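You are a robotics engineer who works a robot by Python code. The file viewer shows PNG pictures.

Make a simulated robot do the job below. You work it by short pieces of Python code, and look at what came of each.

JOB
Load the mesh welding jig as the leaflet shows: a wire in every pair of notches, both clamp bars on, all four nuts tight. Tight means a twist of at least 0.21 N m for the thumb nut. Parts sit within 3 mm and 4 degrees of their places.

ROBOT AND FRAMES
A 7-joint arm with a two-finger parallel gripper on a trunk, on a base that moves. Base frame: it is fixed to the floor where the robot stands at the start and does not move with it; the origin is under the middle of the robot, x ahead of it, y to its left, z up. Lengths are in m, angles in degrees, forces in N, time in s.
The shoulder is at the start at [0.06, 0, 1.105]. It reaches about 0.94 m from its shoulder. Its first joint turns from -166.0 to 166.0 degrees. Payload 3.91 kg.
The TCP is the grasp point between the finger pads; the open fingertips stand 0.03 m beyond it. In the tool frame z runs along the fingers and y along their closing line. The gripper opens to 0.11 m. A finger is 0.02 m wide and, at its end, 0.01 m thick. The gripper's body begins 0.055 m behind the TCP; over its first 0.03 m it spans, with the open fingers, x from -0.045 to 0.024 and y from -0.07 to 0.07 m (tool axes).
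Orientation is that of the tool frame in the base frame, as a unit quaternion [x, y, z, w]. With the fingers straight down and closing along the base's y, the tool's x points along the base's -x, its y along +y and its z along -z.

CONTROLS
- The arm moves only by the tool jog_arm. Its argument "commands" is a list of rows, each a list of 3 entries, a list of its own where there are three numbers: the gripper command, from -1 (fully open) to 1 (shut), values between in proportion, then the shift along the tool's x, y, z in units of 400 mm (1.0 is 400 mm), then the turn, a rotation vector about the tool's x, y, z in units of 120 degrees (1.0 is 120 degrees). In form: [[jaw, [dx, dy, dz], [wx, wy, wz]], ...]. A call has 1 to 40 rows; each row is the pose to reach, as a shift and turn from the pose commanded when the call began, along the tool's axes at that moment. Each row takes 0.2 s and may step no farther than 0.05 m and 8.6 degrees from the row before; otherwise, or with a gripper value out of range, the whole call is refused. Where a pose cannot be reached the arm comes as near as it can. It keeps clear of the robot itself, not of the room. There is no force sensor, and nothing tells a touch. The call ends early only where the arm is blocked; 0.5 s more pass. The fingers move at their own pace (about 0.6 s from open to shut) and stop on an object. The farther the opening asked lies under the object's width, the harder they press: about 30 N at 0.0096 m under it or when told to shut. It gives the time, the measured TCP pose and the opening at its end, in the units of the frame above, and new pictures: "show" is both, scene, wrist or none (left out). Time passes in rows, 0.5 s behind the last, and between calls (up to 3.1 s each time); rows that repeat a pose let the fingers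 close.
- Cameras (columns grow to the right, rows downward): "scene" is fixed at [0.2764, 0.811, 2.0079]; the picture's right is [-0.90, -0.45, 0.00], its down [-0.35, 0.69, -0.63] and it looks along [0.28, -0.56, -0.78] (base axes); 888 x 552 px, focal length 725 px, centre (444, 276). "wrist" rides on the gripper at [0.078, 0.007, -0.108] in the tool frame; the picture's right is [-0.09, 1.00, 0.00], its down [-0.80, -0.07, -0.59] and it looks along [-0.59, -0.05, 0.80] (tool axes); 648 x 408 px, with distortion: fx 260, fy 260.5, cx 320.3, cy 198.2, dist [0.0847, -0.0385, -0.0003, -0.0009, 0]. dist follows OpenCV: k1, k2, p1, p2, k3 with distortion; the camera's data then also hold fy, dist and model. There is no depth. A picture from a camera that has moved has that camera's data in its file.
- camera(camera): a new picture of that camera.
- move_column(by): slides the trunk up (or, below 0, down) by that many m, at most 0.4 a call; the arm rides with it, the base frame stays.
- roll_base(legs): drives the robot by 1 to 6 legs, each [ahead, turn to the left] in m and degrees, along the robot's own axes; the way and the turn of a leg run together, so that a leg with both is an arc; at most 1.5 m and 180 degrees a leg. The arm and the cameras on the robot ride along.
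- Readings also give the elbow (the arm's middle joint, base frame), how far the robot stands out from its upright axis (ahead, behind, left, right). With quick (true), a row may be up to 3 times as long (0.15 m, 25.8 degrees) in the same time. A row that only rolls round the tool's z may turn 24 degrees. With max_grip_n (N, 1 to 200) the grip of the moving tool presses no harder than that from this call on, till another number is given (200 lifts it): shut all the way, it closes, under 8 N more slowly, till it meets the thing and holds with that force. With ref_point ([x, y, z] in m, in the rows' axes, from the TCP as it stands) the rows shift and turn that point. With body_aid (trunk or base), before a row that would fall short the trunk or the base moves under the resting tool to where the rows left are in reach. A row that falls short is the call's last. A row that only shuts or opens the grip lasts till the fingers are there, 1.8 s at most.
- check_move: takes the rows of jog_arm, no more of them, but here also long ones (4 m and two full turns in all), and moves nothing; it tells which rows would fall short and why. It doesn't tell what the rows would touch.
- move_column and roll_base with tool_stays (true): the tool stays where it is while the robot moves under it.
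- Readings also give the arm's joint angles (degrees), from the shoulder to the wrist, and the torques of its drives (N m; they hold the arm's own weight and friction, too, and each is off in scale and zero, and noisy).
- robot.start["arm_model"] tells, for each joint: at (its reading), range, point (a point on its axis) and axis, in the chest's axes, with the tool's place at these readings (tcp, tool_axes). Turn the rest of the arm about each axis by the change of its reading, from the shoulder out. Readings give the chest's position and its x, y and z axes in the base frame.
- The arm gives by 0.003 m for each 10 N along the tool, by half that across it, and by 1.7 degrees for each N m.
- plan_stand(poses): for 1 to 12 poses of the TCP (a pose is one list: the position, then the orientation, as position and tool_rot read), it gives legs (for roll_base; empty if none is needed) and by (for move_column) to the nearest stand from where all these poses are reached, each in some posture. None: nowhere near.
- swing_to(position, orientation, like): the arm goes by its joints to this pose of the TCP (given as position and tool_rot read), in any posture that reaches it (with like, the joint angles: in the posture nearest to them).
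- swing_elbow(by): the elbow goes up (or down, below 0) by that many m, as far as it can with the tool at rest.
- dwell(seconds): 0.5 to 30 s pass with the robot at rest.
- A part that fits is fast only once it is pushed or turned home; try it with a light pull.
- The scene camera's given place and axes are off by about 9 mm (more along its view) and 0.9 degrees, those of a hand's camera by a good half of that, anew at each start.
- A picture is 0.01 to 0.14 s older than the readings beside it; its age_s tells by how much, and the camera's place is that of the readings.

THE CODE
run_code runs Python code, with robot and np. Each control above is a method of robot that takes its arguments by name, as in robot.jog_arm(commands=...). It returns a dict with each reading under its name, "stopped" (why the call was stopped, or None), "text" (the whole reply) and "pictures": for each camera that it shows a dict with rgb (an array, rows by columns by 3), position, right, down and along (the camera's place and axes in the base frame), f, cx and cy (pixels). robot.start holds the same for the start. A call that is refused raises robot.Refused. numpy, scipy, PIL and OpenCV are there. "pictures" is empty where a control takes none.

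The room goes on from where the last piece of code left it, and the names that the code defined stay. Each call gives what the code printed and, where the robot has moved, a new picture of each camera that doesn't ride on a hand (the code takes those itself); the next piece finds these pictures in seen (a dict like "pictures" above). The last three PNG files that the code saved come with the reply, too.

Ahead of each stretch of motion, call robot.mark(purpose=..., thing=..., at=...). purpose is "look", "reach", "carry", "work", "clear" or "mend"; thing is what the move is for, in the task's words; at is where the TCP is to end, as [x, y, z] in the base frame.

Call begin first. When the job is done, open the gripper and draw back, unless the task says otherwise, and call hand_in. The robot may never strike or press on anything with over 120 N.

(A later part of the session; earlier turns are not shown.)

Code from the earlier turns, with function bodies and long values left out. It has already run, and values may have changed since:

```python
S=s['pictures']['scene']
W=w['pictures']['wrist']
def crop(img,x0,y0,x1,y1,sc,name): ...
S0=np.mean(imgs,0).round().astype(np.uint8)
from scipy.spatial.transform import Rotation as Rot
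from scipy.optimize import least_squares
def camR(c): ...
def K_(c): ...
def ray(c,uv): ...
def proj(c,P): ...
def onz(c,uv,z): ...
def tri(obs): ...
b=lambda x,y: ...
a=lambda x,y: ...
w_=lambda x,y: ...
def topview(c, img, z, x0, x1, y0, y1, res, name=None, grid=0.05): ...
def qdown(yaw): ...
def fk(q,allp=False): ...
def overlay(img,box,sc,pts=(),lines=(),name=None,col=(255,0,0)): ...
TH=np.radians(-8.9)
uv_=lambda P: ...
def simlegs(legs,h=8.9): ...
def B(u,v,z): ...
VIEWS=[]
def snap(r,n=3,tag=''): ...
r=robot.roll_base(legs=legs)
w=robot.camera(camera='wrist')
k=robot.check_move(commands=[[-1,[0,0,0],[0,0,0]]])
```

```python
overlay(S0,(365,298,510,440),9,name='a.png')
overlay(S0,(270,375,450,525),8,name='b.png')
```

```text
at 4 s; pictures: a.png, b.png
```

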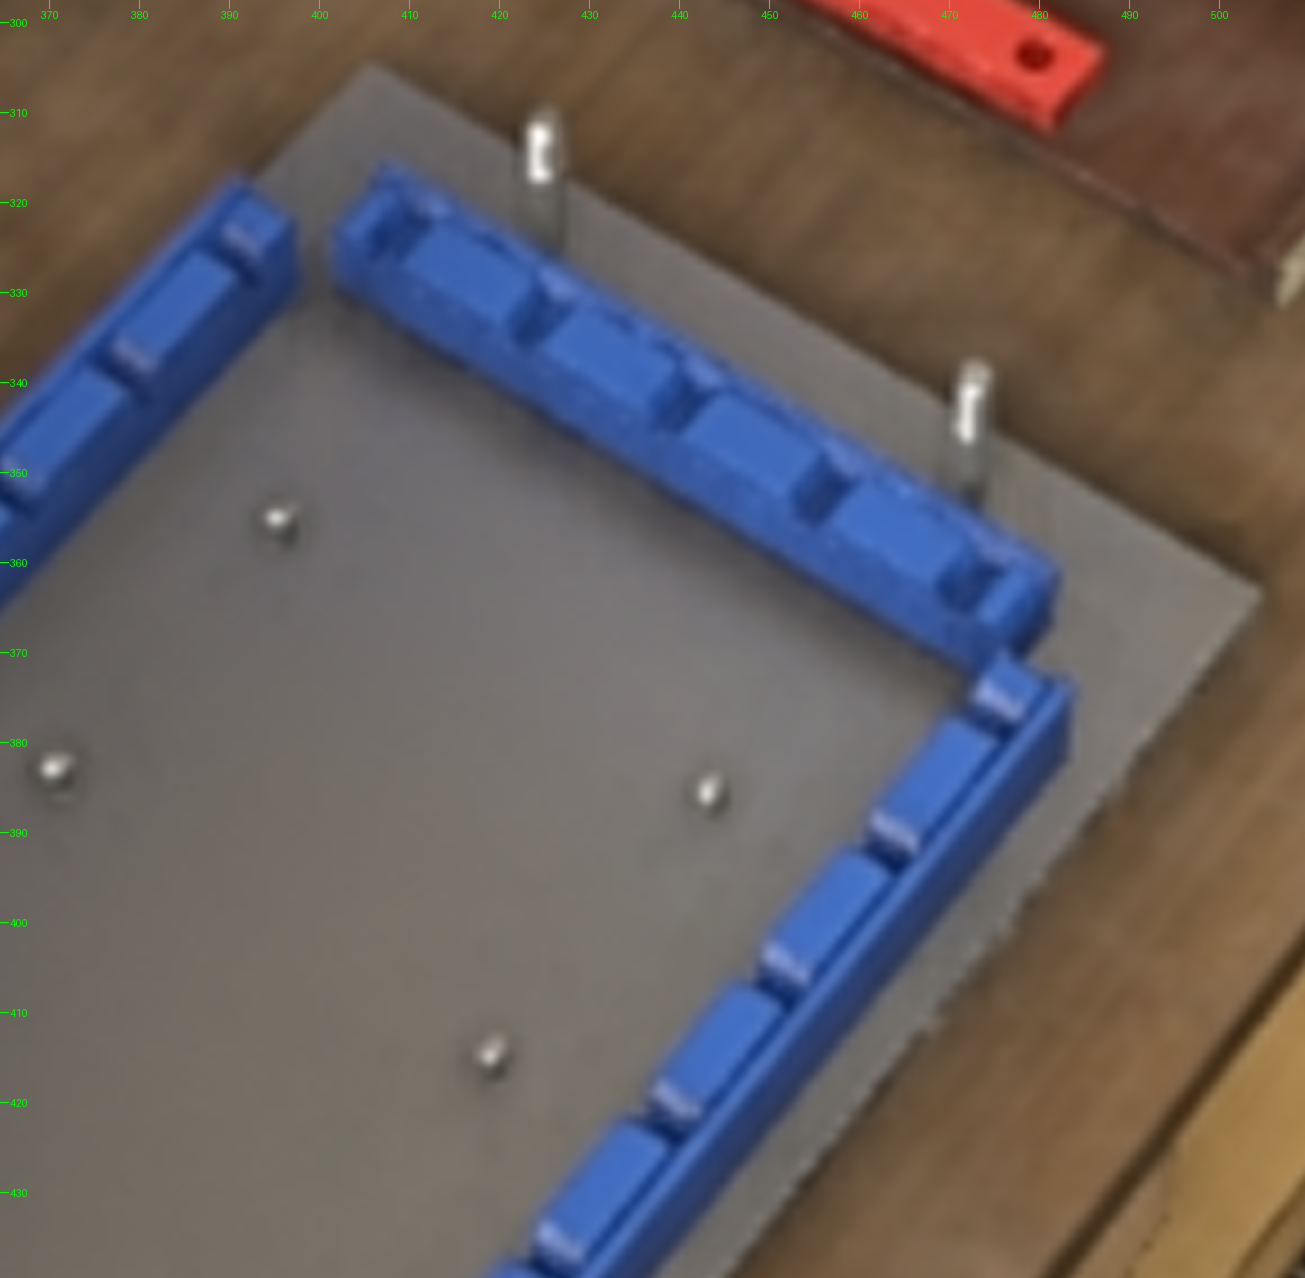

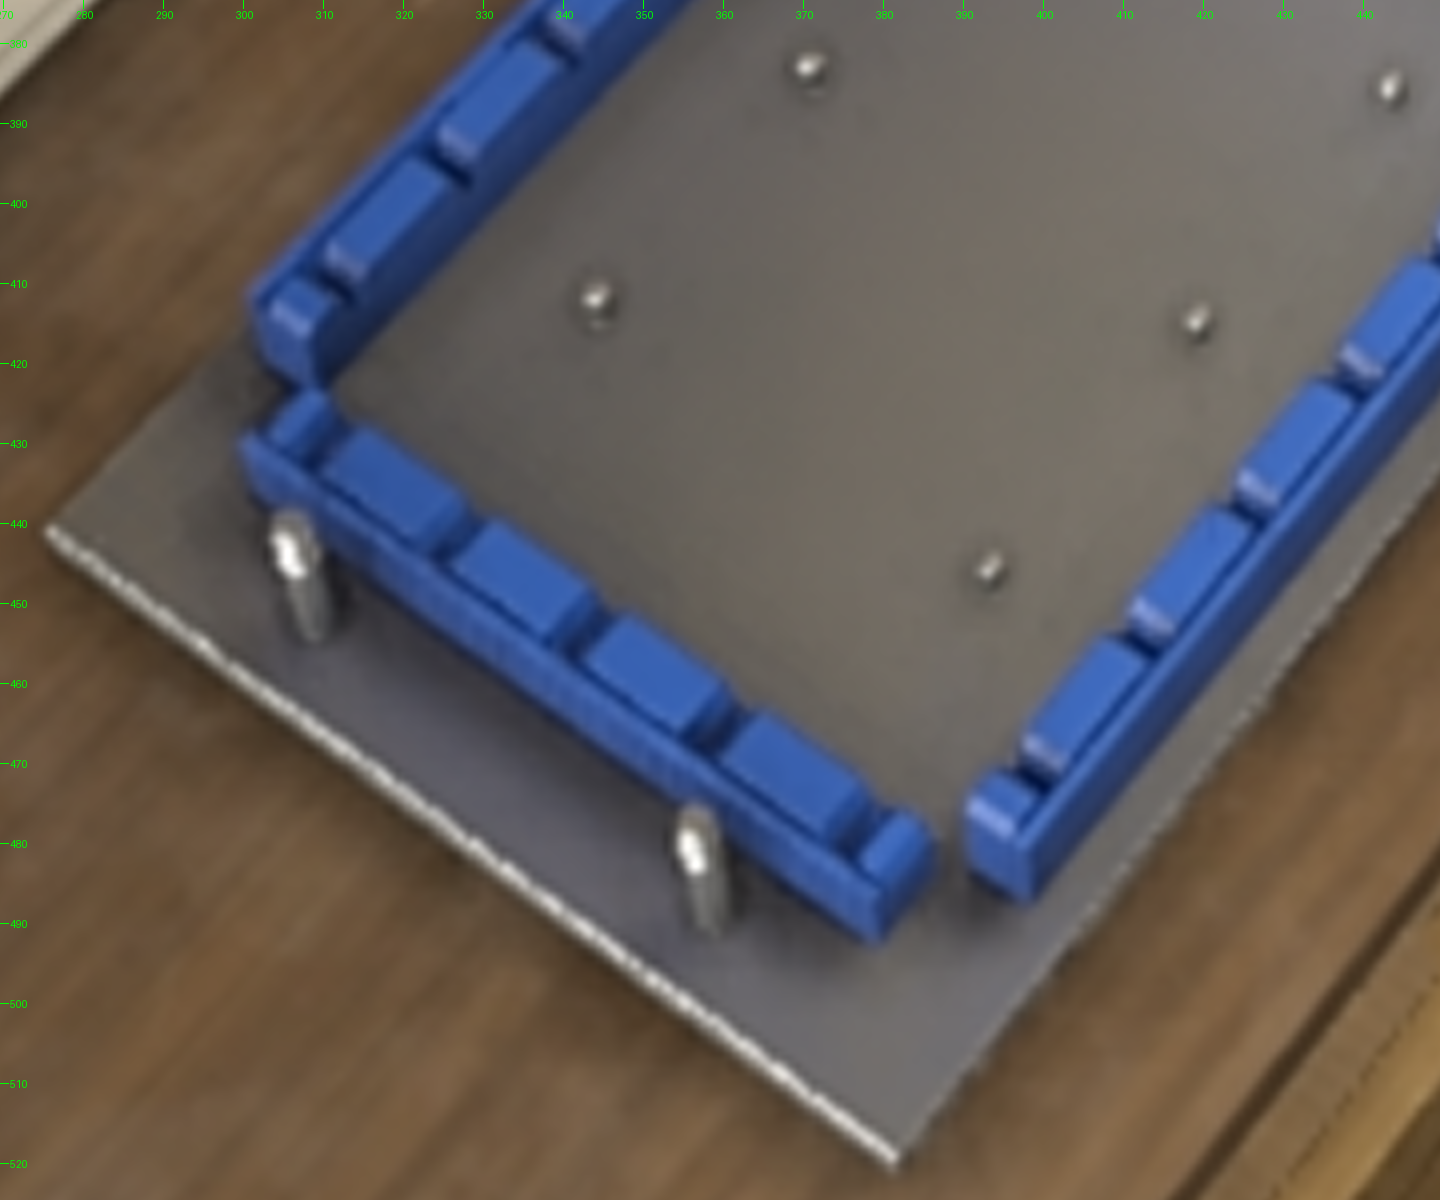

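```python
OBS={}  # (view,name)->(px,sigma)
def add(view,box,sc,d,sig=0.4):
    for k,(X,Y) in d.items(): OBS[(view,k)]=(np.array([box[0]+(X+0.5)/sc-0.5,box[1]+(Y+0.5)/sc-0.5]),sig)
add(1,(180,85),6,dict(nA=(726,390),nB=(1028,610),nC=(1212,447),R1n=(884,516),B1n=(554,576),B1f=(657,890)),0.3)
add(1,(180,85),6,dict(S2n=(222,372),S2f=(497,965),L2n=(473,635),L3n=(747,591),S5n=(1005,806),S6n=(1385,76),S6f=(1304,810),S9r=(1390,760),L8r=(1068,869),L7r=(1070,935)),0.5)
add(1,(400,50),6,dict(R2n=(1228,459)),0.3)
add(1,(400,50),6,dict(S10l=(1056,628),S9l=(901,914),L8l=(848,1014),Pfr=(1300,870)),0.5)
add('S',(425,100),7,dict(nA=(1091,652),nB=(802,684),nC=(844,820),R1n=(929,672),R1f=(98,279),B1n=(1043,511),B1f=(745,390),B2n=(583,286),B2f=(318,161),B3n=(654,214),B3f=(391,97)),0.3)
add('S',(425,100),7,dict(S2n=(1284,491),S2f=(744,288),L1n=(1078,378),L2n=(1017,460),L2f=(316,131),L3n=(926,594),L3f=(210,251),S5n=(606,601),S5f=(102,362),S6n=(1003,1021),S6f=(446,744),L7r=(477,552),L8r=(546,588),S9r=(485,785),S10r=(705,894),S11r=(73,385)),0.4)
add('S',(345,140),7,dict(R2n=(945,1149),nD=(309,593)),0.3)
add('S',(345,140),7,dict(S10l=(891,1031),S9l=(661,902),L8l=(569,851),L7l=(497,809),S11l=(281,476),S12r=(386,285)),0.4)
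add(0,(210,180),6,dict(nA=(123,231),nB=(380,411),nC=(529,318),R1n=(263,326)),0.3)
add(0,(210,180),6,dict(L3n=(149,356),S10r=(699,373),S10l=(1379,411)),0.5)
add(0,(110,140),8,dict(S2n=(376,527)),0.6)
add(0,(510,165),8,dict(Pnr=(257,96),pnr=(655,421),pnm=(997,441),pfm=(641,799),pfl=(936,811),snr=(335,525)),0.7)
add('S',(365,298),9,dict(Pfr=(372,60),Pnr=(1267,592)),0.5)
add('S',(365,298),9,dict(pfr=(281,510),pfm=(58,760),pnr=(711,783),pnm=(494,1047),sfr=(546,115),snr=(977,368)),0.7)
add('S',(270,375),8,dict(pfl=(598,291),pnl=(992,561),sfl=(290,520),snl=(697,812),Pfl=(46,526),Pnl=(897,1158)),0.7)
TOOLOBS=[]
def px(box,sc,X,Y): return np.array([box[0]+(X+0.5)/sc-0.5,box[1]+(Y+0.5)/sc-0.5])
TOOLOBS+=[([0.01,-0.055,0.03],px((110,140),8,897,174),0.7),([-0.01,-0.055,0.03],px((110,140),8,979,392),0.7),
          ([0.01,0.055,0.03],px((400,130),8,180,124),0.7),([-0.01,0.055,0.03],px((400,130),8,143,364),0.7)]
def nominal_mount():
    ts=[];Rs=[]
    for c in VIEWS:
        ts.append(c['tR'].T@(c['position']-c['tp'])); Rs.append(c['tR'].T@camR(c))
    return np.mean(ts,0),Rot.from_matrix(np.array(Rs)).mean().as_matrix()
def toolpose(c,Mt,MR):
    R2=camR(c)@MR.T; p2=c['position']-R2@Mt
    Rm=Rot.from_matrix(np.array([c['tR'],R2])).mean().as_matrix()
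    p2=c['position']-Rm@Mt
    return (c['tp']+p2)/2,Rm
WI={k:W[k] for k in ('f','fy','cx','cy','dist')}
def mkcam(p,R,I): return dict(I,position=p,right=R[:,0],down=R[:,1],along=R[:,2])
def projR(p,R,I,P):
    Q=(P-p)@R; x=Q[...,0]/Q[...,2]; y=Q[...,1]/Q[...,2]
    k1,k2,p1,p2,k3=I.get('dist',np.zeros(5)); r2=x*x+y*y; f=1+k1*r2+k2*r2*r2
    return np.stack([I['f']*(x*f+2*p1*x*y+p2*(r2+2*x*x))+I['cx'],I.get('fy',I['f'])*(y*f+p1*(r2+2*y*y)+2*p2*x*y)+I['cy']],-1)
SI=dict(f=725.,cx=443.5,cy=275.5)
PTS={}; CAL={}
rv=lambda v:Rot.from_rotvec(v).as_matrix()
def BA(extra=None,verbose=True,toolw=1.0):
    Mt,MR=nominal_mount(); CAL['nom']=(Mt,MR)
    cnt={}
    for v,k in OBS: cnt[k]=cnt.get(k,0)+1
    names=[k for k in cnt if cnt[k]>=2]; vs=sorted({v for v,k in OBS if v!='S' and cnt[k]>=2})
    TP={v:toolpose(VIEWS[v],Mt,MR) for v in vs}
    for k in names:
        if k not in PTS: PTS[k]=tri([((S if v=='S' else VIEWS[v]),OBS[(v,kk)][0]) for v,kk in OBS if kk==k])[0]
    ni={k:i for i,k in enumerate(names)}
    grp={v:[(k,)+OBS[(vv,k)] for vv,k in OBS if vv==v and k in ni] for v in vs+['S']}
    G={v:(np.array([ni[g[0]] for g in l]),np.array([g[1] for g in l]),np.array([g[2] for g in l])) for v,l in grp.items()}
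    TO=(np.array([t[0] for t in TOOLOBS]),np.array([t[1] for t in TOOLOBS]),np.array([t[2] for t in TOOLOBS]))
    SR=camR(S); nv=len(vs)
    def un(x):
        mt=Mt+MR@x[0:3]*1e-3; mR=MR@rv(x[3:6]*1e-3)
        cams={'S':(S['position']+SR@x[6:9]*1e-3,SR@rv(x[9:12]*1e-3),SI)}; tps={}
        for i,v in enumerate(vs):
            d=x[12+6*i:18+6*i]*1e-3; p=TP[v][0]+d[:3]; R=TP[v][1]@rv(d[3:]); tps[v]=(p,R)
            cams[v]=(p+R@mt,R@mR,WI)
        return mt,mR,cams,tps,x[12+6*nv:].reshape(-1,3)*1e-3
    def res(x):
        mt,mR,cams,tps,P=un(x)
        o=[x[0:3]/np.array([4,4,7]),x[3:6]/8,x[6:9]/np.array([7,7,12]),x[9:12]/14,(x[12:12+6*nv].reshape(-1,6)/np.array([.35,.35,.35,1.3,1.3,1.3])).ravel()]
        for v,(ii,uv,sg) in G.items(): o.append(((projR(*cams[v],P[ii])-uv)/sg[:,None]).ravel())
        o.append(toolw*((projR(mt,mR,WI,TO[0])-TO[1])/TO[2][:,None]).ravel())
        if extra: o.append(np.array(extra({k:P[i] for k,i in ni.items()})))
        return np.concatenate(o)
    x0=np.r_[CAL.get('x',np.zeros(12)),np.zeros(6*nv),np.array([PTS[k] for k in names]).ravel()*1e3]
    s=least_squares(res,x0,loss='soft_l1',f_scale=2.0)
    mt,mR,cams,tps,P=un(s.x); CAL.update(x=s.x[:12],mt=mt,mR=mR,S=mkcam(*cams['S']))
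    cov=np.linalg.inv(s.jac.T@s.jac); sd=np.sqrt(np.diag(cov))
    for k,i in ni.items(): PTS[k]=P[i]
    for v in vs: VIEWS[v]['ba']=tps[v]
    CAL['sd']={k:sd[12+6*nv+3*i:15+6*nv+3*i] for k,i in ni.items()}
    if verbose:
        print('cost',s.cost,'n',len(s.fun),len(s.x)); print('mount',s.x[:6],sd[:6],'->',mt); print('scene',s.x[6:12],sd[6:12])
        for v,(ii,uv,sg) in G.items():
            e=projR(*cams[v],P[ii])-uv; print(v,'rms %.2f'%np.sqrt((e**2).mean()),[(names[i],np.round(ee,1).tolist()) for i,ee in zip(ii,e) if np.abs(ee).max()>0.9], '' if v=='S' else np.round(s.x[12+6*vs.index(v):18+6*vs.index(v)],1))
        print('tool',np.round(projR(mt,mR,WI,TO[0])-TO[1],1).tolist())
    return names
def tpose(v):
    c=VIEWS[v]
    return c['ba'] if 'ba' in c else toolpose(c,*CAL['nom'])
def cam(v):
    if v=='S': return CAL['S']
    p,R=tpose(v); return mkcam(p+R@CAL['mt'],R@CAL['mR'],WI)
def flat(P):
    o=[]
    for grp,sg in ((['S2n','S2f','L1n','L2n','L2f','L3n','L3f','S5n','S5f','S6n','S6f'],0.0005),(['nA','nB','nC','nD'],0.0003),(['R1n','R2n','R1f','R2f'],0.0003),(['B1n','B1f','B2n','B2f','B3n','B3f'],0.0003),(['S9r','S9l','S10r','S10l','L7r','L7l','L8r','L8l'],0.0005),(['Pfr','Pnr','Pfl','Pnl'],0.0005),(['pnr','pnm','pnl','pfr','pfm','pfl'],0.0005),(['snr','sfr','snl','sfl'],0.0005)):
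        z=np.array([P[k][2] for k in grp if k in P])
        if len(z)>1: o+=list((z-z.mean())/sg)
    return o
for tw in (0.01,1):
    names=BA(flat,toolw=tw)
    for k in names: print(k,uv_(PTS[k]),np.round(CAL['sd'][k],1))
```

```text
cost 10.080142279071985 n 185 108
mount [  1.1773  -0.3824   3.6484   0.304  -11.6116   3.0099] [3.3303 3.5101 5.84   4.1871 3.6479 3.6638] -> [ 0.0757  0.0072 -0.1052]
scene [ 4.6295 -2.3694 -7.7093 13.2424  6.7263 -2.678 ] [6.394  5.7531 9.4629 3.5166 3.7431 4.5996]
0 rms 0.16 [] [-0.  -0.   0.1 -0.2 -0.2  0.3]
1 rms 0.18 [] [ 0.   0.  -0.1  0.4  0.2 -0.1]
S rms 0.15 [] 
tool [[3.5, -3.1], [3.6, -1.5], [-1.8, -3.8], [-1.8, -2.3]]
nA [ 0.5859 -0.3517  0.8443] [4.4 3.7 6.1]
nB [ 0.6567 -0.282   0.8443] [4.8 3.9 6.1]
nC [ 0.6135 -0.2355  0.8443] [4.7 3.9 6.1]
R1n [ 0.6276 -0.3174  0.8385] [4.6 3.9 6.1]
B1n [ 0.6334 -0.4043  0.844 ] [4.6 3.9 6.3]
B1f [ 0.7476 -0.3979  0.844 ] [5.1 4.2 6.3]
S2n [ 0.5752 -0.4753  0.8317] [4.4 3.9 6.2]
S2f [ 0.7844 -0.4587  0.8319] [5.2 4.5 6.2]
L2n [ 0.658  -0.4346  0.8317] [4.7 4.1 6.2]
L3n [ 0.6505 -0.3568  0.8316] [4.7 4.  6.2]
S5n [ 0.7364 -0.2906  0.8316] [5.1 4.2 6.2]
S6n [ 0.5339 -0.1996  0.8317] [4.5 3.8 6.2]
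S6f [ 0.7447 -0.202   0.8316] [5.3 4.3 6.2]
S9r [ 0.7178 -0.1829  0.8435] [5.1 4.2 6.1]
L8r [ 0.7513 -0.2734  0.8435] [5.1 4.3 6.1]
L7r [ 0.7794 -0.2738  0.8436] [5.2 4.4 6.1]
R2n [0.5997 0.0543 0.8385] [5.2 4.5 6.1]
S10l [0.6357 0.0301 0.8437] [5.2 4.5 6.1]
S9l [0.72   0.0288 0.8435] [5.5 4.7 6.1]
L8l [0.7549 0.0284 0.8435] [5.6 4.8 6.1]
Pfr [0.7259 0.1387 0.8306] [5.8 5.1 6.2]
S10r [ 0.634  -0.1821  0.8435] [4.8 4.1 6.1]
Pnr [0.482  0.141  0.8303] [5.1 4.6 6.2]
pnr [0.5487 0.2546 0.8391] [5.6 5.1 6.4]
pnm [0.5492 0.3303 0.8391] [5.8 5.4 6.4]
pfm [0.6635 0.3286 0.839 ] [6.2 5.6 6.4]
pfl [0.6644 0.4046 0.8389] [6.4 5.9 6.4]
snr [0.5472 0.1589 0.8794] [5.2 4.7 6.1]
cost 15.161652943885674 n 185 108
mount [  1.5926  -2.5429   7.5746  -0.269  -10.6792   1.6039] [0.5637 0.6714 0.5458 4.0763 3.1748 2.731 ] -> [ 0.0751  0.0076 -0.1007]
scene [ 5.1095 -0.7794 -7.0143 12.0967  5.6398 -4.1811] [5.6314 5.19   8.1212 3.2046 3.4575 3.6095]
0 rms 0.17 [] [-0.1 -0.1  0.1 -0.  -0.   0.6]
1 rms 0.18 [] [ 0.1  0.1 -0.1  0.1  0.1 -0.1]
S rms 0.15 [] 
tool [[-0.1, -0.6], [0.5, 1.5], [-0.0, -1.3], [-0.3, 0.7]]
nA [ 0.587  -0.351   0.8398] [1.3 1.  2. ]
nB [ 0.6577 -0.2812  0.8399] [1.7 1.1 2. ]
nC [ 0.6144 -0.2347  0.8398] [1.5 1.  2. ]
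R1n [ 0.6286 -0.3166  0.834 ] [1.6 1.1 2. ]
B1n [ 0.6346 -0.4036  0.8395] [1.6 1.4 2.3]
B1f [ 0.749  -0.397   0.8395] [2.2 1.7 2.3]
S2n [ 0.5765 -0.4747  0.8272] [1.4 1.7 2.2]
S2f [ 0.7858 -0.4577  0.8273] [2.5 2.1 2.2]
L2n [ 0.6593 -0.4339  0.8272] [1.8 1.7 2.2]
L3n [ 0.6516 -0.356   0.8271] [1.7 1.4 2.2]
S5n [ 0.7375 -0.2896  0.827 ] [2.2 1.5 2.2]
S6n [ 0.5347 -0.199   0.8272] [1.4 1.  2.2]
S6f [ 0.7457 -0.2009  0.8271] [2.3 1.5 2.2]
S9r [ 0.7187 -0.1819  0.839 ] [2.1 1.4 2.1]
L8r [ 0.7524 -0.2724  0.839 ] [2.2 1.5 2.1]
L7r [ 0.7805 -0.2728  0.8391] [2.4 1.6 2.1]
R2n [0.6001 0.0553 0.834 ] [2. 2. 2.]
S10l [0.6362 0.0312 0.8392] [2.1 1.9 2.1]
S9l [0.7206 0.03   0.839 ] [2.4 2.1 2.1]
L8l [0.7556 0.0297 0.839 ] [2.6 2.1 2.1]
Pfr [0.7263 0.1401 0.8261] [2.8 2.6 2.3]
S10r [ 0.6348 -0.1813  0.8391] [1.8 1.3 2.1]
Pnr [0.4822 0.1417 0.8258] [2.  2.3 2.2]
pnr [0.5488 0.2556 0.8345] [2.4 2.9 2.5]
pnm [0.5492 0.3314 0.8344] [2.6 3.3 2.5]
pfm [0.6637 0.33   0.8343] [3.  3.3 2.5]
pfl [0.6645 0.406  0.8342] [3.2 3.7 2.5]
snr [0.5475 0.1598 0.8749] [2.2 2.4 2.3]
at 4 s; pictures: none, as the robot has not moved
```

```python
from scipy.spatial.transform import Slerp
D0=Rot.from_quat([0,1,0,0])
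def Ori(yaw,lean=0,side=0):
    # yaw relative to bench (deg); lean>0: fingers point forward (along tool -x); side: lean about tool x
    return (Rot.from_euler('z',np.degrees(TH)+yaw,degrees=True)*D0*Rot.from_euler('y',-lean,degrees=True)*Rot.from_euler('x',side,degrees=True)).as_matrix()
def gw(w): return float(np.clip(1-2*w/0.11,-1,1))
ST=dict(p=np.array([0.4449,-0.3843,1.083]),R=Ori(-9.5-np.degrees(TH)),g=-1.0)
def wp(p,R=None,g=None,v=0.042,r=0.05): return dict(p=np.array(p,float),R=R,g=g,v=v,r=r)
def plan(wps,p0=None,R0=None,g0=None,acc=0.016,wmax=7.8):
    P=[ST['p'] if p0 is None else p0]+[w['p'] for w in wps]; Rs=[ST['R'] if R0 is None else R0]; Gs=[ST['g'] if g0 is None else g0]
    for w in wps: Rs.append(Rs[-1] if w['R'] is None else w['R']); Gs.append(Gs[-1] if w['g'] is None else w['g'])
    n=len(wps); L=[max(np.linalg.norm(P[i+1]-P[i]),1e-6) for i in range(n)]
    rad=[0]+[min(wps[i]['r'],L[i]*(0.5 if i>0 else 0.8),L[i+1]*(0.5 if i+1<n-1 else 0.8)) for i in range(n-1)]+[0]
    pts=[];par=[]
    for i in range(n):
        a=rad[i]/L[i]; b_=1-rad[i+1]/L[i]
        for t in np.linspace(a,b_,120): pts.append(P[i]+(P[i+1]-P[i])*t); par.append(i+t)
        if rad[i+1]>0:
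            A=pts[-1]; e=rad[i+1]/L[i+1]; C=P[i+1]+(P[i+2]-P[i+1])*e
            for t in np.linspace(0,1,60)[1:-1]:
                pts.append((1-t)**2*A+2*t*(1-t)*P[i+1]+t*t*C); par.append((1-t)**2*(i+b_)+2*t*(1-t)*(i+1)+t*t*(i+1+e))
    pts=np.array(pts); par=np.clip(np.array(par),0,n)
    sl=Slerp(np.arange(n+1),Rot.from_matrix(np.array(Rs))); RR=sl(par)
    dp=np.linalg.norm(np.diff(pts,axis=0),axis=1); da=np.degrees((RR[:-1].inv()*RR[1:]).magnitude())
    ds=np.maximum(np.maximum(dp,da*0.042/wmax),1e-9)
    seg=np.minimum(par.astype(int),n-1); vl=np.array([wps[i]['v'] for i in seg])
    d=np.diff(pts,axis=0)/np.maximum(dp,1e-9)[:,None]
    kap=np.r_[0,np.linalg.norm(np.diff(d,axis=0),axis=1)/np.maximum(ds[1:],1e-6)*(dp[1:]>1e-7)*(dp[:-1]>1e-7),0]
    vl=np.minimum(vl,np.maximum(np.sqrt(1.5*acc/np.maximum(kap,1e-6)),0.006)); vl[0]=vl[-1]=0.0008
    for i in range(1,len(vl)): vl[i]=min(vl[i],np.sqrt(vl[i-1]**2+2*acc*ds[i-1]))
    for i in range(len(vl)-2,-1,-1): vl[i]=min(vl[i],np.sqrt(vl[i+1]**2+2*acc*0.7*ds[i]))
    T=np.r_[0,np.cumsum(ds/((vl[1:]+vl[:-1])/2))]; N=max(1,int(np.ceil(T[-1]-0.05)))
    ts=np.linspace(0,T[-1],N+1)[1:]; pr=np.interp(ts,T,par)
    return [(np.array([np.interp(t,T,pts[:,k]) for k in range(3)]),sl(min(q,n)).as_matrix(),Gs[min(int(np.ceil(q-1e-6)),n)]) for t,q in zip(ts,pr)]
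def torows(path,p0=None,R0=None):
    p0=ST['p'] if p0 is None else p0; R0=ST['R'] if R0 is None else R0
    return [[float(g),[float(x) for x in R0.T@(p-p0)/0.4],[float(x) for x in np.degrees(Rot.from_matrix(R0.T@R).as_rotvec())/120]] for p,R,g in path]
def run(path,tag='',n=3,quiet=False,**kw):
    for i in range(0,len(path),40):
        part=path[i:i+40]
        r=robot.jog_arm(commands=torows(part),**kw)
        ST.update(p=part[-1][0].copy(),R=part[-1][1].copy(),g=part[-1][2],r=r)
        if r['stopped']: print('STOPPED',r['text']); break
    c=snap(r,n,tag); c['cmd']=(ST['p'].copy(),ST['R'].copy()); c['tq']=np.array(r['joint torques'])
    p,R=toolpose(c,*CAL['nom']); pf,Rf=fk(c['q']); pf=c['chest']+c['chestR']@pf
    if not quiet: print('v%d %s rows %d t %.1f at'%(len(VIEWS)-1,tag,len(path),r['t']),uv_(p),'err mm',np.round(uv_(p-ST['p'])*1e3,1),'fk',np.round(uv_(pf-ST['p'])*1e3,1),'deg',np.round(uv_(np.degrees(Rot.from_matrix(R@ST['R'].T).as_rotvec())),2),'grip',r['grip_width'],'\n    q',r['joint angles'],'tq',r['joint torques'],'chest z',r['chest position'][2])
    return r
def go(wps,tag='',tail=(),check=False,**kw):
    path=plan(wps)
    for g in tail: path.append((path[-1][0],path[-1][1],g))
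    if check:
        k=robot.check_move(commands=torows(path[:40]))
        if 'every row is in reach' not in k['text']: print('CHECK',k['text']); return None
    return run(path,tag,**kw)
def mark(purpose,thing,at): robot.mark(purpose=purpose,thing=thing,at=[float(x) for x in at])
def axis(a,b):
    A,Bq=uv_(PTS[a]),uv_(PTS[b]); d=Bq-A
    return (A+Bq)/2,np.degrees(np.arctan2(d[1],d[0])),np.linalg.norm(d)
cB1,yB1,l=axis('B1n','B1f'); print(cB1,yB1,l)
tgt=B(cB1[0],cB1[1],0.915)
mark('reach','support bar',B(cB1[0],cB1[1],0.859))
go([wp(tgt+[0,0,0.035],Ori(yB1),gw(0.036)),wp(tgt)],'hoverB1',check=True)
overlay(VIEWS[-1]['rgb'],(0,0,648,290),2.4,name='a.png')
```

```text
[ 0.6918 -0.4003  0.8395] 3.325616035919799 0.11455748105195432
v2 hoverB1 rows 10 t 6.4 at [ 0.6919 -0.4017  0.9143] err mm [ 0.2 -1.4 -0.7] fk [ 0.9 -1.1 -1.4] deg [-0.06 -0.   -0.19] grip 0.0363 
    q [42.2, 46.3, 7.0, 89.3, -7.3, 44.9, -36.0] tq [0.67, -20.71, -0.84, -6.31, -0.15, 0.03, -0.14] chest z 1.1049
at 6 s; pictures: scene, a.png
```

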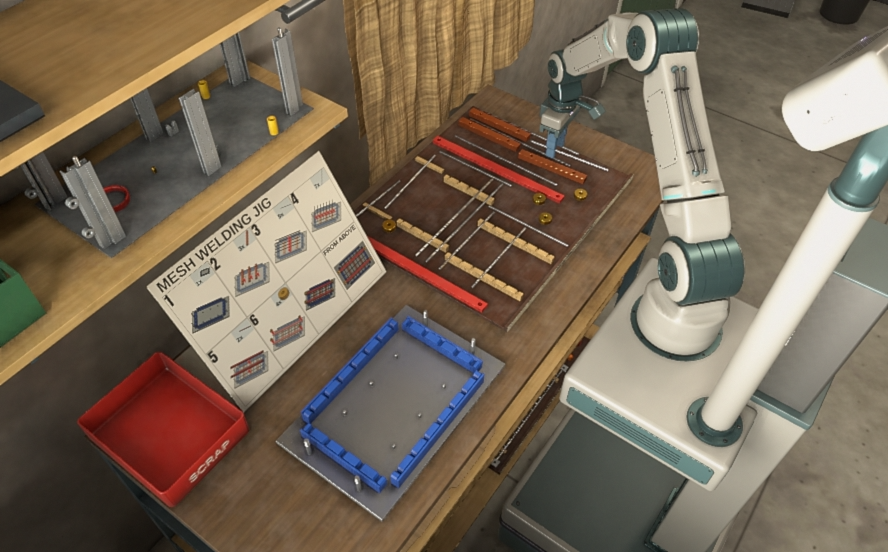

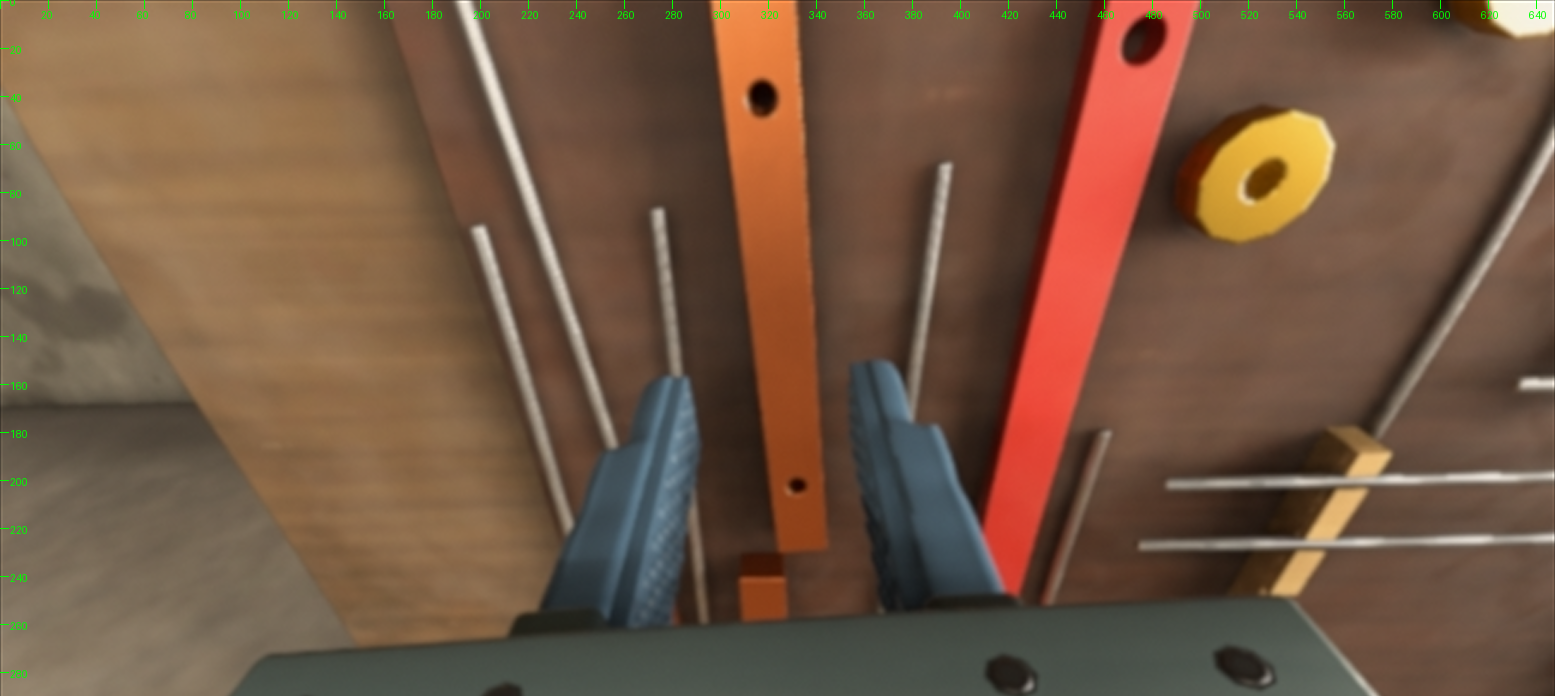

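```python
def show(v,box,sc,name,extra=(),lines=()):
    c=cam(v); img=S0 if v=='S' else VIEWS[v]['rgb']
    pts=[proj(c,p) for p in list(PTS.values())+list(extra) if (p-c['position'])@c['along']>0.35*np.linalg.norm(p-c['position'])]
    overlay(img,box,sc,pts=pts,lines=lines,name=name,col=(0,255,255))
show(2,(185,20,410,250),6,'a.png')
show(2,(440,0,648,240),6,'b.png')
```

```text
at 6 s; pictures: a.png, b.png
```

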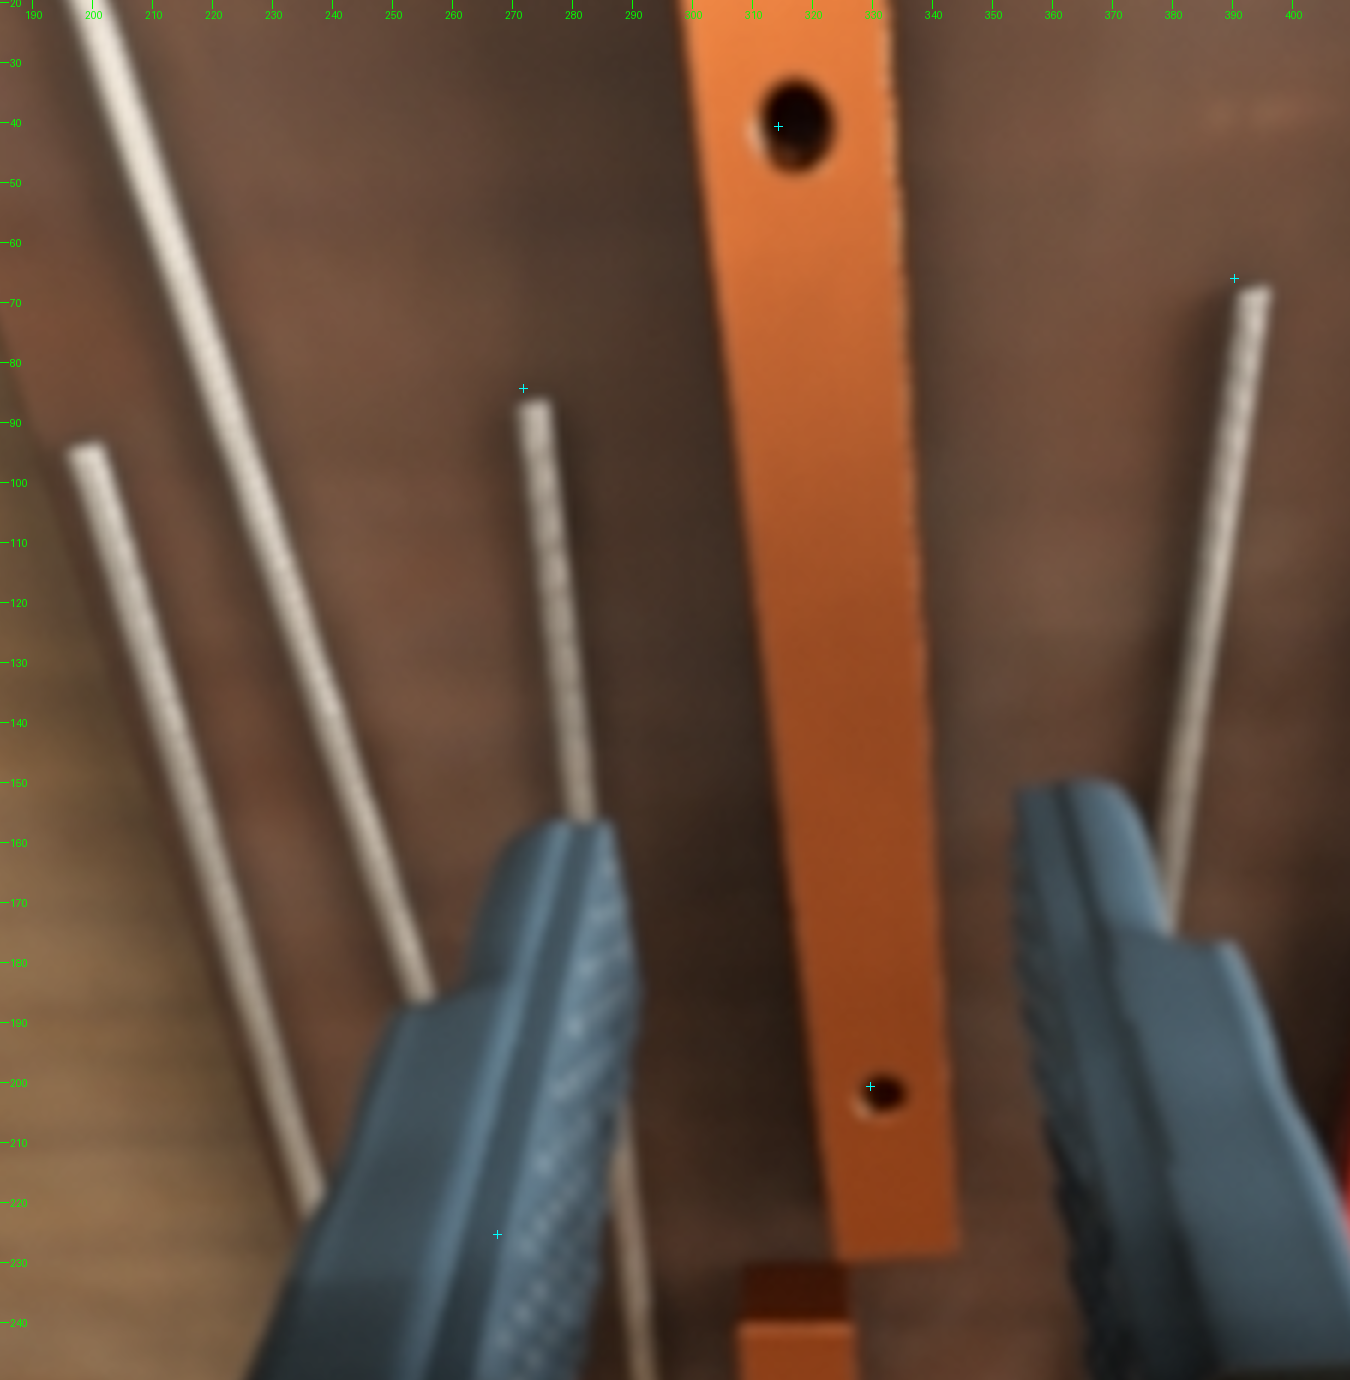

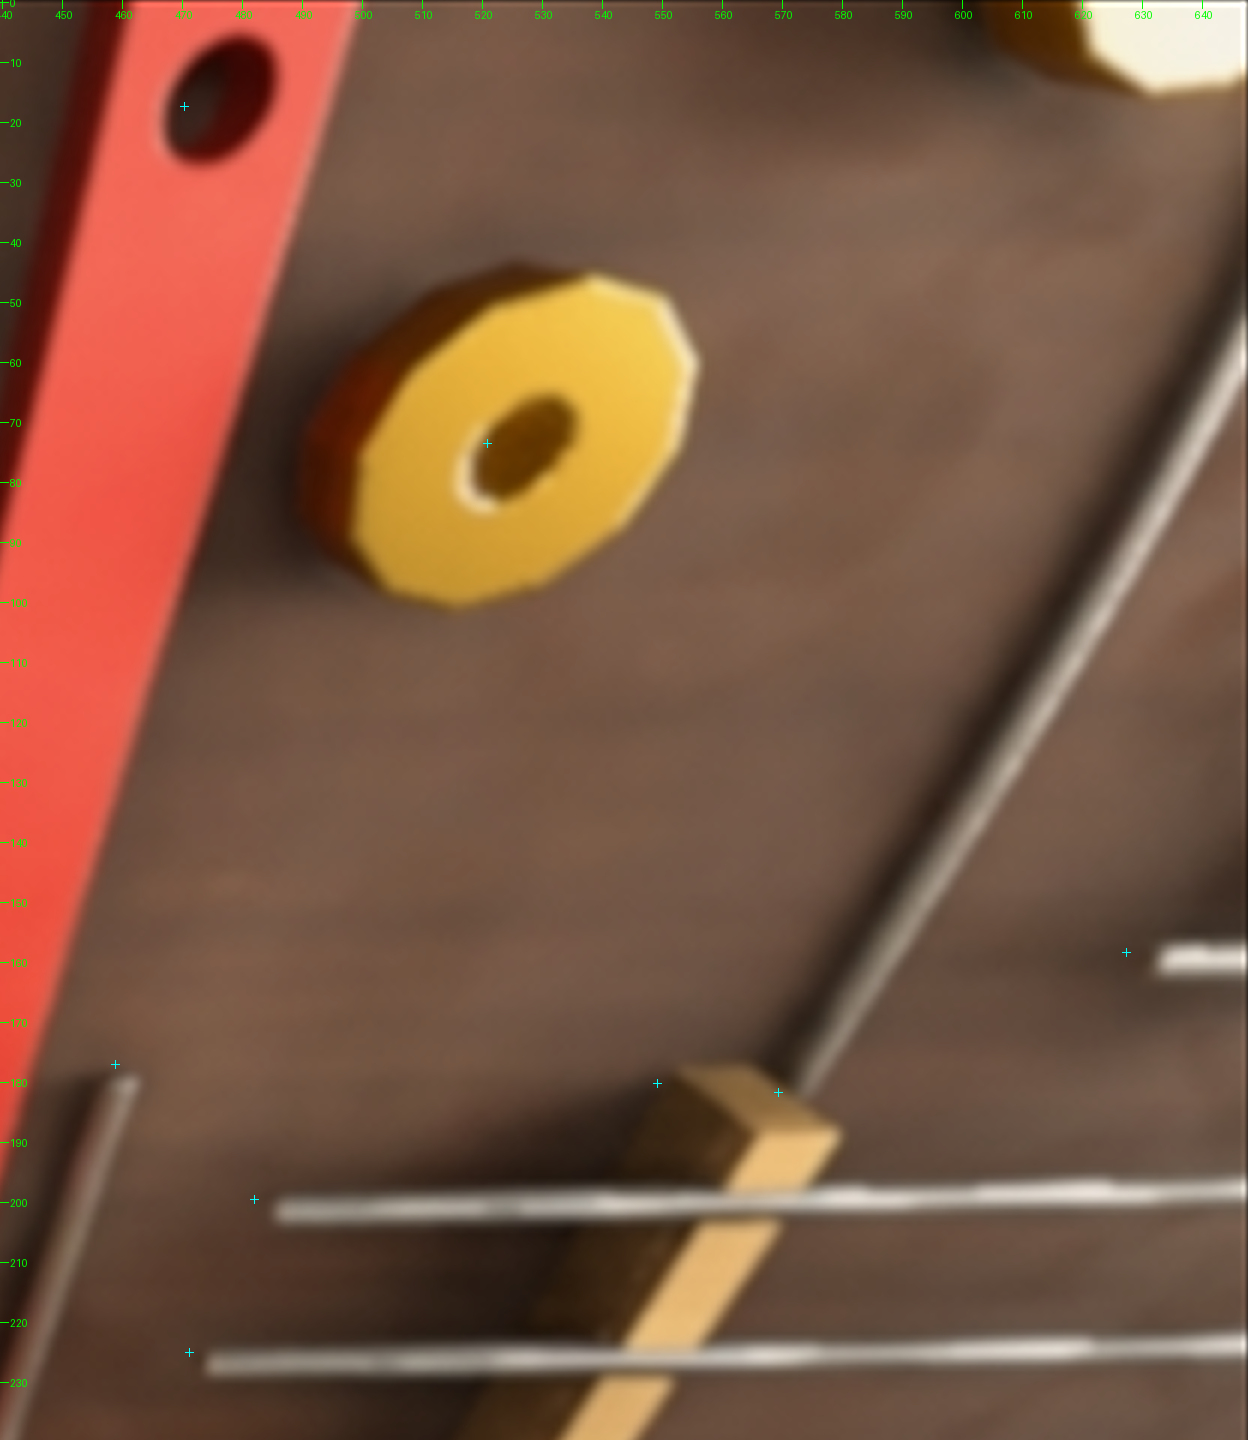

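```python
add(2,(185,20),6,dict(B1n=(793,126),B1f=(882,1095)),0.3)
add(2,(185,20),6,dict(L2n=(534,401),L3n=(1254,288),L1n=(86,445)),0.5)
add(2,(440,0),6,dict(R1n=(219,100),nB=(519,452)),0.3)
add(2,(440,0),6,dict(S5n=(126,1080),L8r=(277,1211),L7r=(208,1364),S9r=(1160,959)),0.6)
for (v,k),(p,s) in list(OBS.items()):
    if k[0] in 'SL' and v in (0,1): OBS[(v,k)]=(p,0.8)
    if k[0] in 'SL' and v=='S': OBS[(v,k)]=(p,0.6)
h=0.0363/2
TOOLOBS+=[([0.01,-h,0.03],px((185,20),6,611,820),0.7),([-0.01,-h,0.03],px((185,20),6,643,990),1.5),([0.01,h,0.03],px((185,20),6,1014,790),0.7),([-0.01,h,0.03],px((185,20),6,1014,960),1.5)]
names=BA(flat)
for k in names: print(k,uv_(PTS[k]),np.round(CAL['sd'][k],1))
zt=PTS['B1n'][2]
e=[uv_(onz(cam(2),px((185,20),6,*p),zt)) for p in ((835,1262),(961,1255),(682,20),(895,20))]; print(np.array(e))
print(axis('B1n','B1f'))
```

```text
cost 19.104330375946397 n 224 117
mount [ 0.7082 -3.6874  7.0317 -6.4896 -8.4136  2.0294] [0.3698 0.4167 0.5243 2.4592 1.9564 2.4335] -> [ 0.076   0.0073 -0.1001]
scene [ 8.8572 -4.9782 -3.9819 10.8973  3.9933 -4.5833] [5.9003 5.37   6.2929 3.4884 3.5465 3.2277]
0 rms 0.18 [] [-0.  -0.2  0.1  0.4 -0.2  0.8]
1 rms 0.26 [('S2f', [-0.3, -0.9])] [ 0.1  0.3  0.  -0.7  0.1 -0.3]
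2 rms 0.06 [] [-0.  -0.1 -0.1  0.4  0.  -0.1]
S rms 0.17 [] 
tool [[-0.1, -0.4], [0.4, 1.6], [0.1, -0.9], [-0.3, 1.1], [0.6, -0.4], [1.0, 1.1], [-1.0, -0.8], [-0.4, 1.5]]
nA [ 0.5868 -0.3501  0.843 ] [0.6 0.6 1. ]
nB [ 0.6576 -0.2805  0.8431] [0.6 0.6 0.9]
nC [ 0.6141 -0.2345  0.843 ] [0.8 0.6 1. ]
R1n [ 0.628  -0.3158  0.8375] [0.6 0.5 0.9]
B1n [ 0.6342 -0.4025  0.8427] [0.5 0.4 1.2]
B1f [ 0.7482 -0.3957  0.8427] [0.9 0.5 1.2]
S2n [ 0.5766 -0.4729  0.8303] [1.  1.2 1.3]
S2f [ 0.7853 -0.4563  0.8303] [1.7 1.7 1.3]
L2n [ 0.6598 -0.4326  0.8302] [0.6 0.6 1.3]
L3n [ 0.6519 -0.355   0.8302] [0.6 0.5 1.3]
S5n [ 0.738  -0.2894  0.8302] [1.1 0.8 1.2]
S6n [ 0.5348 -0.1993  0.8302] [1.1 1.1 1.3]
S6f [ 0.745  -0.2006  0.8302] [1.6 1.3 1.3]
S9r [ 0.7175 -0.1815  0.8426] [1.  1.1 1.1]
L8r [ 0.7517 -0.2715  0.8426] [1.  0.8 1.1]
L7r [ 0.7797 -0.2719  0.8427] [1.2 0.8 1.2]
R2n [0.5997 0.054  0.8374] [1.3 1.4 1. ]
S10l [0.6356 0.0302 0.8427] [1.5 1.3 1.2]
S9l [0.7197 0.0293 0.8426] [1.7 1.5 1.2]
L8l [0.7545 0.0291 0.8427] [1.8 1.5 1.2]
Pfr [0.7254 0.139  0.8298] [1.9 1.7 1.4]
L1n [ 0.6633 -0.483   0.8303] [0.6 0.9 1.3]
S10r [ 0.6342 -0.181   0.8426] [1.4 1.4 1.2]
Pnr [0.482  0.1401 0.8294] [1.6 1.6 1.4]
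pnr [0.5482 0.2536 0.8384] [1.9 2.  1.7]
pnm [0.5486 0.3292 0.8384] [2.  2.2 1.7]
pfm [0.6626 0.3282 0.8384] [2.3 2.2 1.8]
pfl [0.6633 0.404  0.8383] [2.4 2.5 1.8]
snr [0.5469 0.1582 0.8783] [1.8 1.7 1.7]
[[ 0.7798 -0.4032  0.8427]
 [ 0.7789 -0.3843  0.8427]
 [ 0.6259 -0.4121  0.8427]
 [ 0.6266 -0.393   0.8427]]
(array([ 0.6912, -0.3991,  0.8427]), np.float64(3.4179324657501073), np.float64(0.11425064430415045))
at 6 s; pictures: none, as the robot has not moved
```

```python
def anchor(v=-1,k=1.0):
    v=v%len(VIEWS); p,R=tpose(v)
    ST['p']=ST['p']+k*(p-ST['p']); ST['R']=rv(k*Rot.from_matrix(R@ST['R'].T).as_rotvec())@ST['R']
anchor(2,0.8)
cB1,yB1,l=axis('B1n','B1f')
g=B(cB1[0],cB1[1],0.8625)
mark('reach','support bar',g)
r=go([wp(g+[0,0,0.025],Ori(yB1),r=0.01),wp(g,v=0.014)],'gripB1',tail=[1.0])
show(3,(0,0,648,290),2.4,'a.png')
if 0.014<r['grip_width']<0.022:
    t=B(0.6059,0.4045,0.915)
    mark('carry','support bar',B(0.6059,0.4045,0.863))
    go([wp(g+[0,0,0.10],r=0.07),wp(B(0.63,0.0,0.975),r=0.2),wp(t+[0,0,0.05],Ori(-0.4),r=0.05),wp(t)],'hoverPinL',check=True)
    show(4,(0,0,648,290),2.4,'b.png')
```

```text
v3 gripB1 rows 6 t 8.3 at [ 0.6919 -0.3987  0.8613] err mm [ 0.7  0.4 -1.2] fk [ 0.5  0.4 -1.4] deg [-0.07  0.01  0.27] grip 0.0175 
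    q [41.6, 51.4, 6.3, 89.6, -7.9, 39.5, -35.8] tq [0.73, -20.81, -0.34, -6.1, -0.19, 0.17, -0.21] chest z 1.1049
v4 hoverPinL rows 26 t 14.0 at [0.6036 0.4063 0.9144] err mm [-2.3  1.8 -0.6] fk [-1.8  0.9 -0.6] deg [-0.11 -0.13  0.05] grip 0.0176 
    q [-44.6, 47.4, 11.3, 87.5, -11.8, 46.3, 60.3] tq [0.94, -23.43, 0.36, -7.5, -0.13, 0.11, -0.18] chest z 1.105
at 14 s; pictures: scene, a.png, b.png
```

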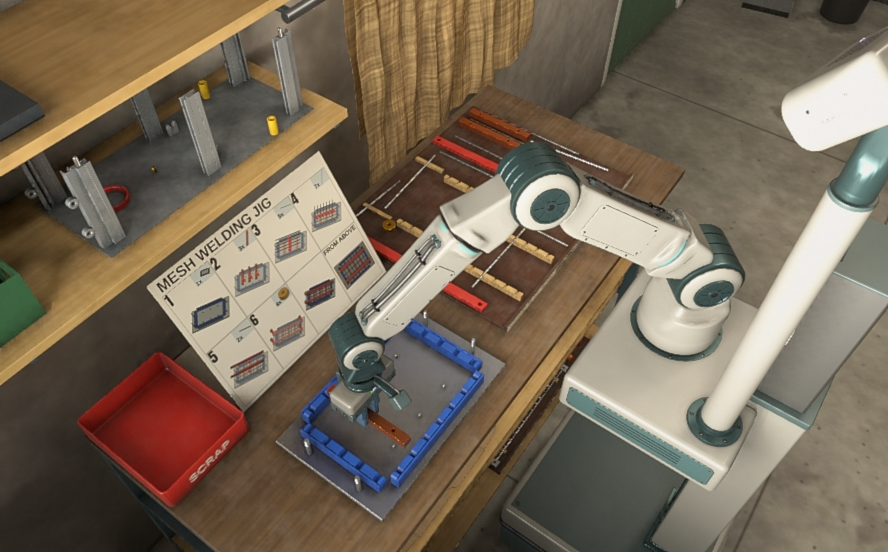

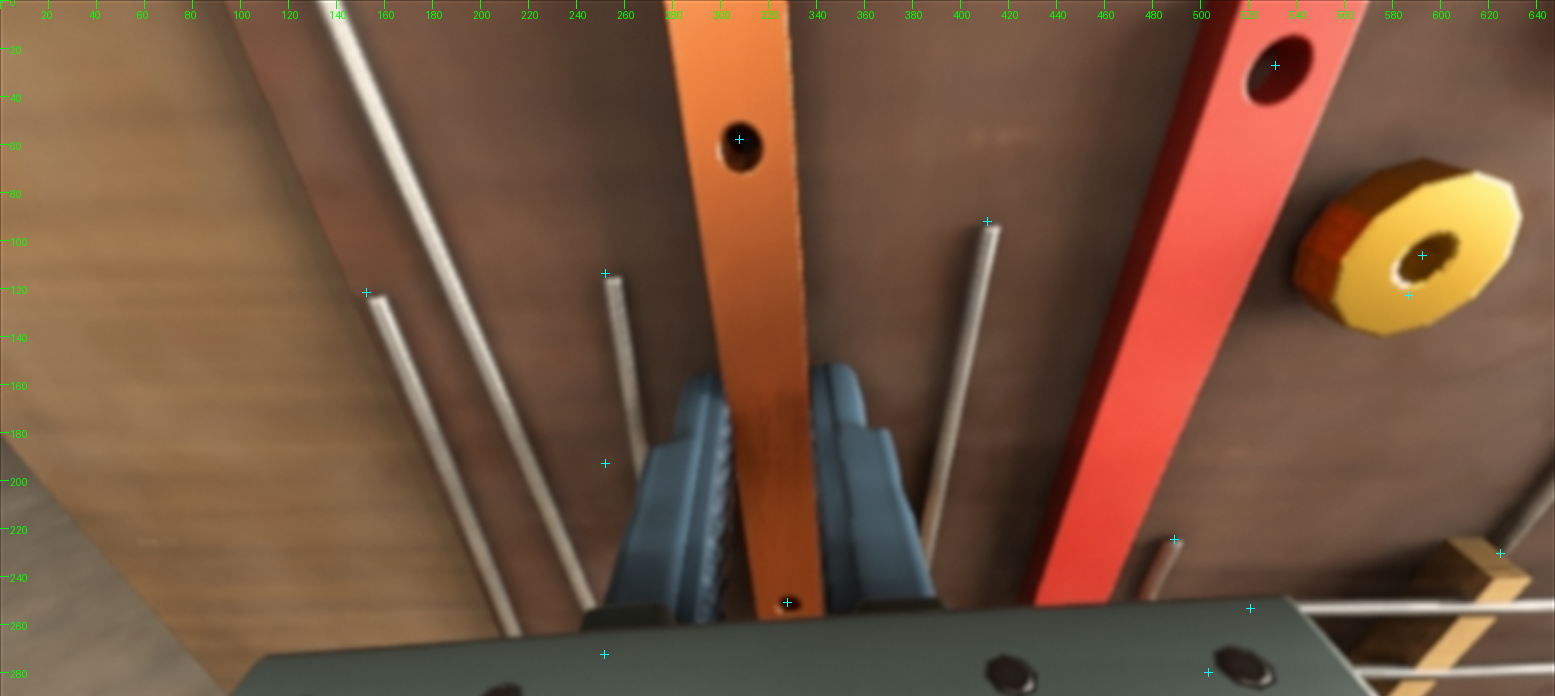

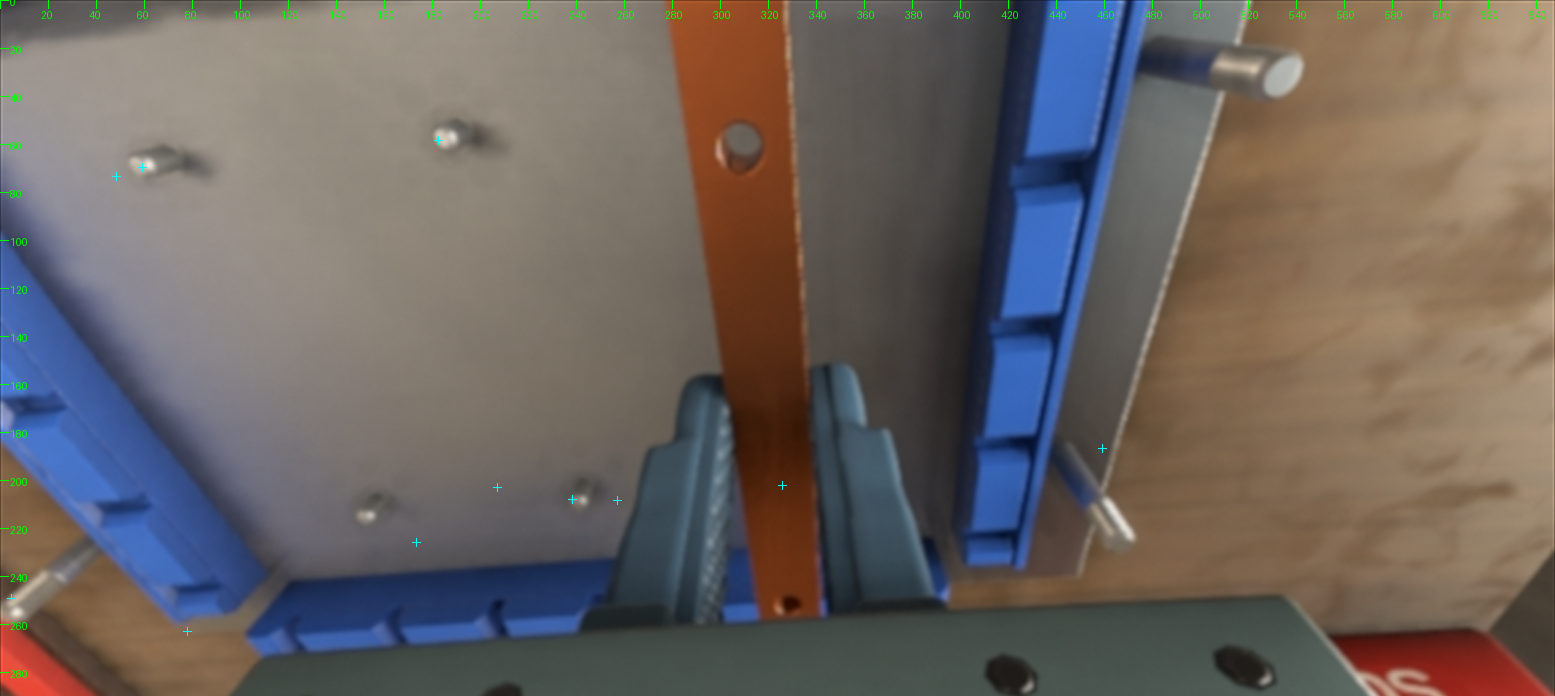

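```python
def vis(c,p):
    Q=(p-c['position'])@camR(c); return Q[2]>0 and np.hypot(Q[0],Q[1])/Q[2]<1.5
def show(v,box,sc,name,extra=(),lines=(),pts=True):
    c=cam(v); img=S0 if v=='S' else VIEWS[v]['rgb']
    P=[proj(c,p) for p in (list(PTS.values()) if pts else [])+list(extra) if vis(c,p)]
    overlay(img,box,sc,pts=P,lines=[proj(c,np.array(l)) for l in lines],name=name,col=(0,255,255))
show(4,(0,35,260,280),5.5,'a.png',pts=False)
show(4,(280,0,560,270),5,'b.png',pts=False)
show(3,(140,0,648,270),3,'c.png',pts=False)
```

```text
at 14 s; pictures: a.png, b.png, c.png
```

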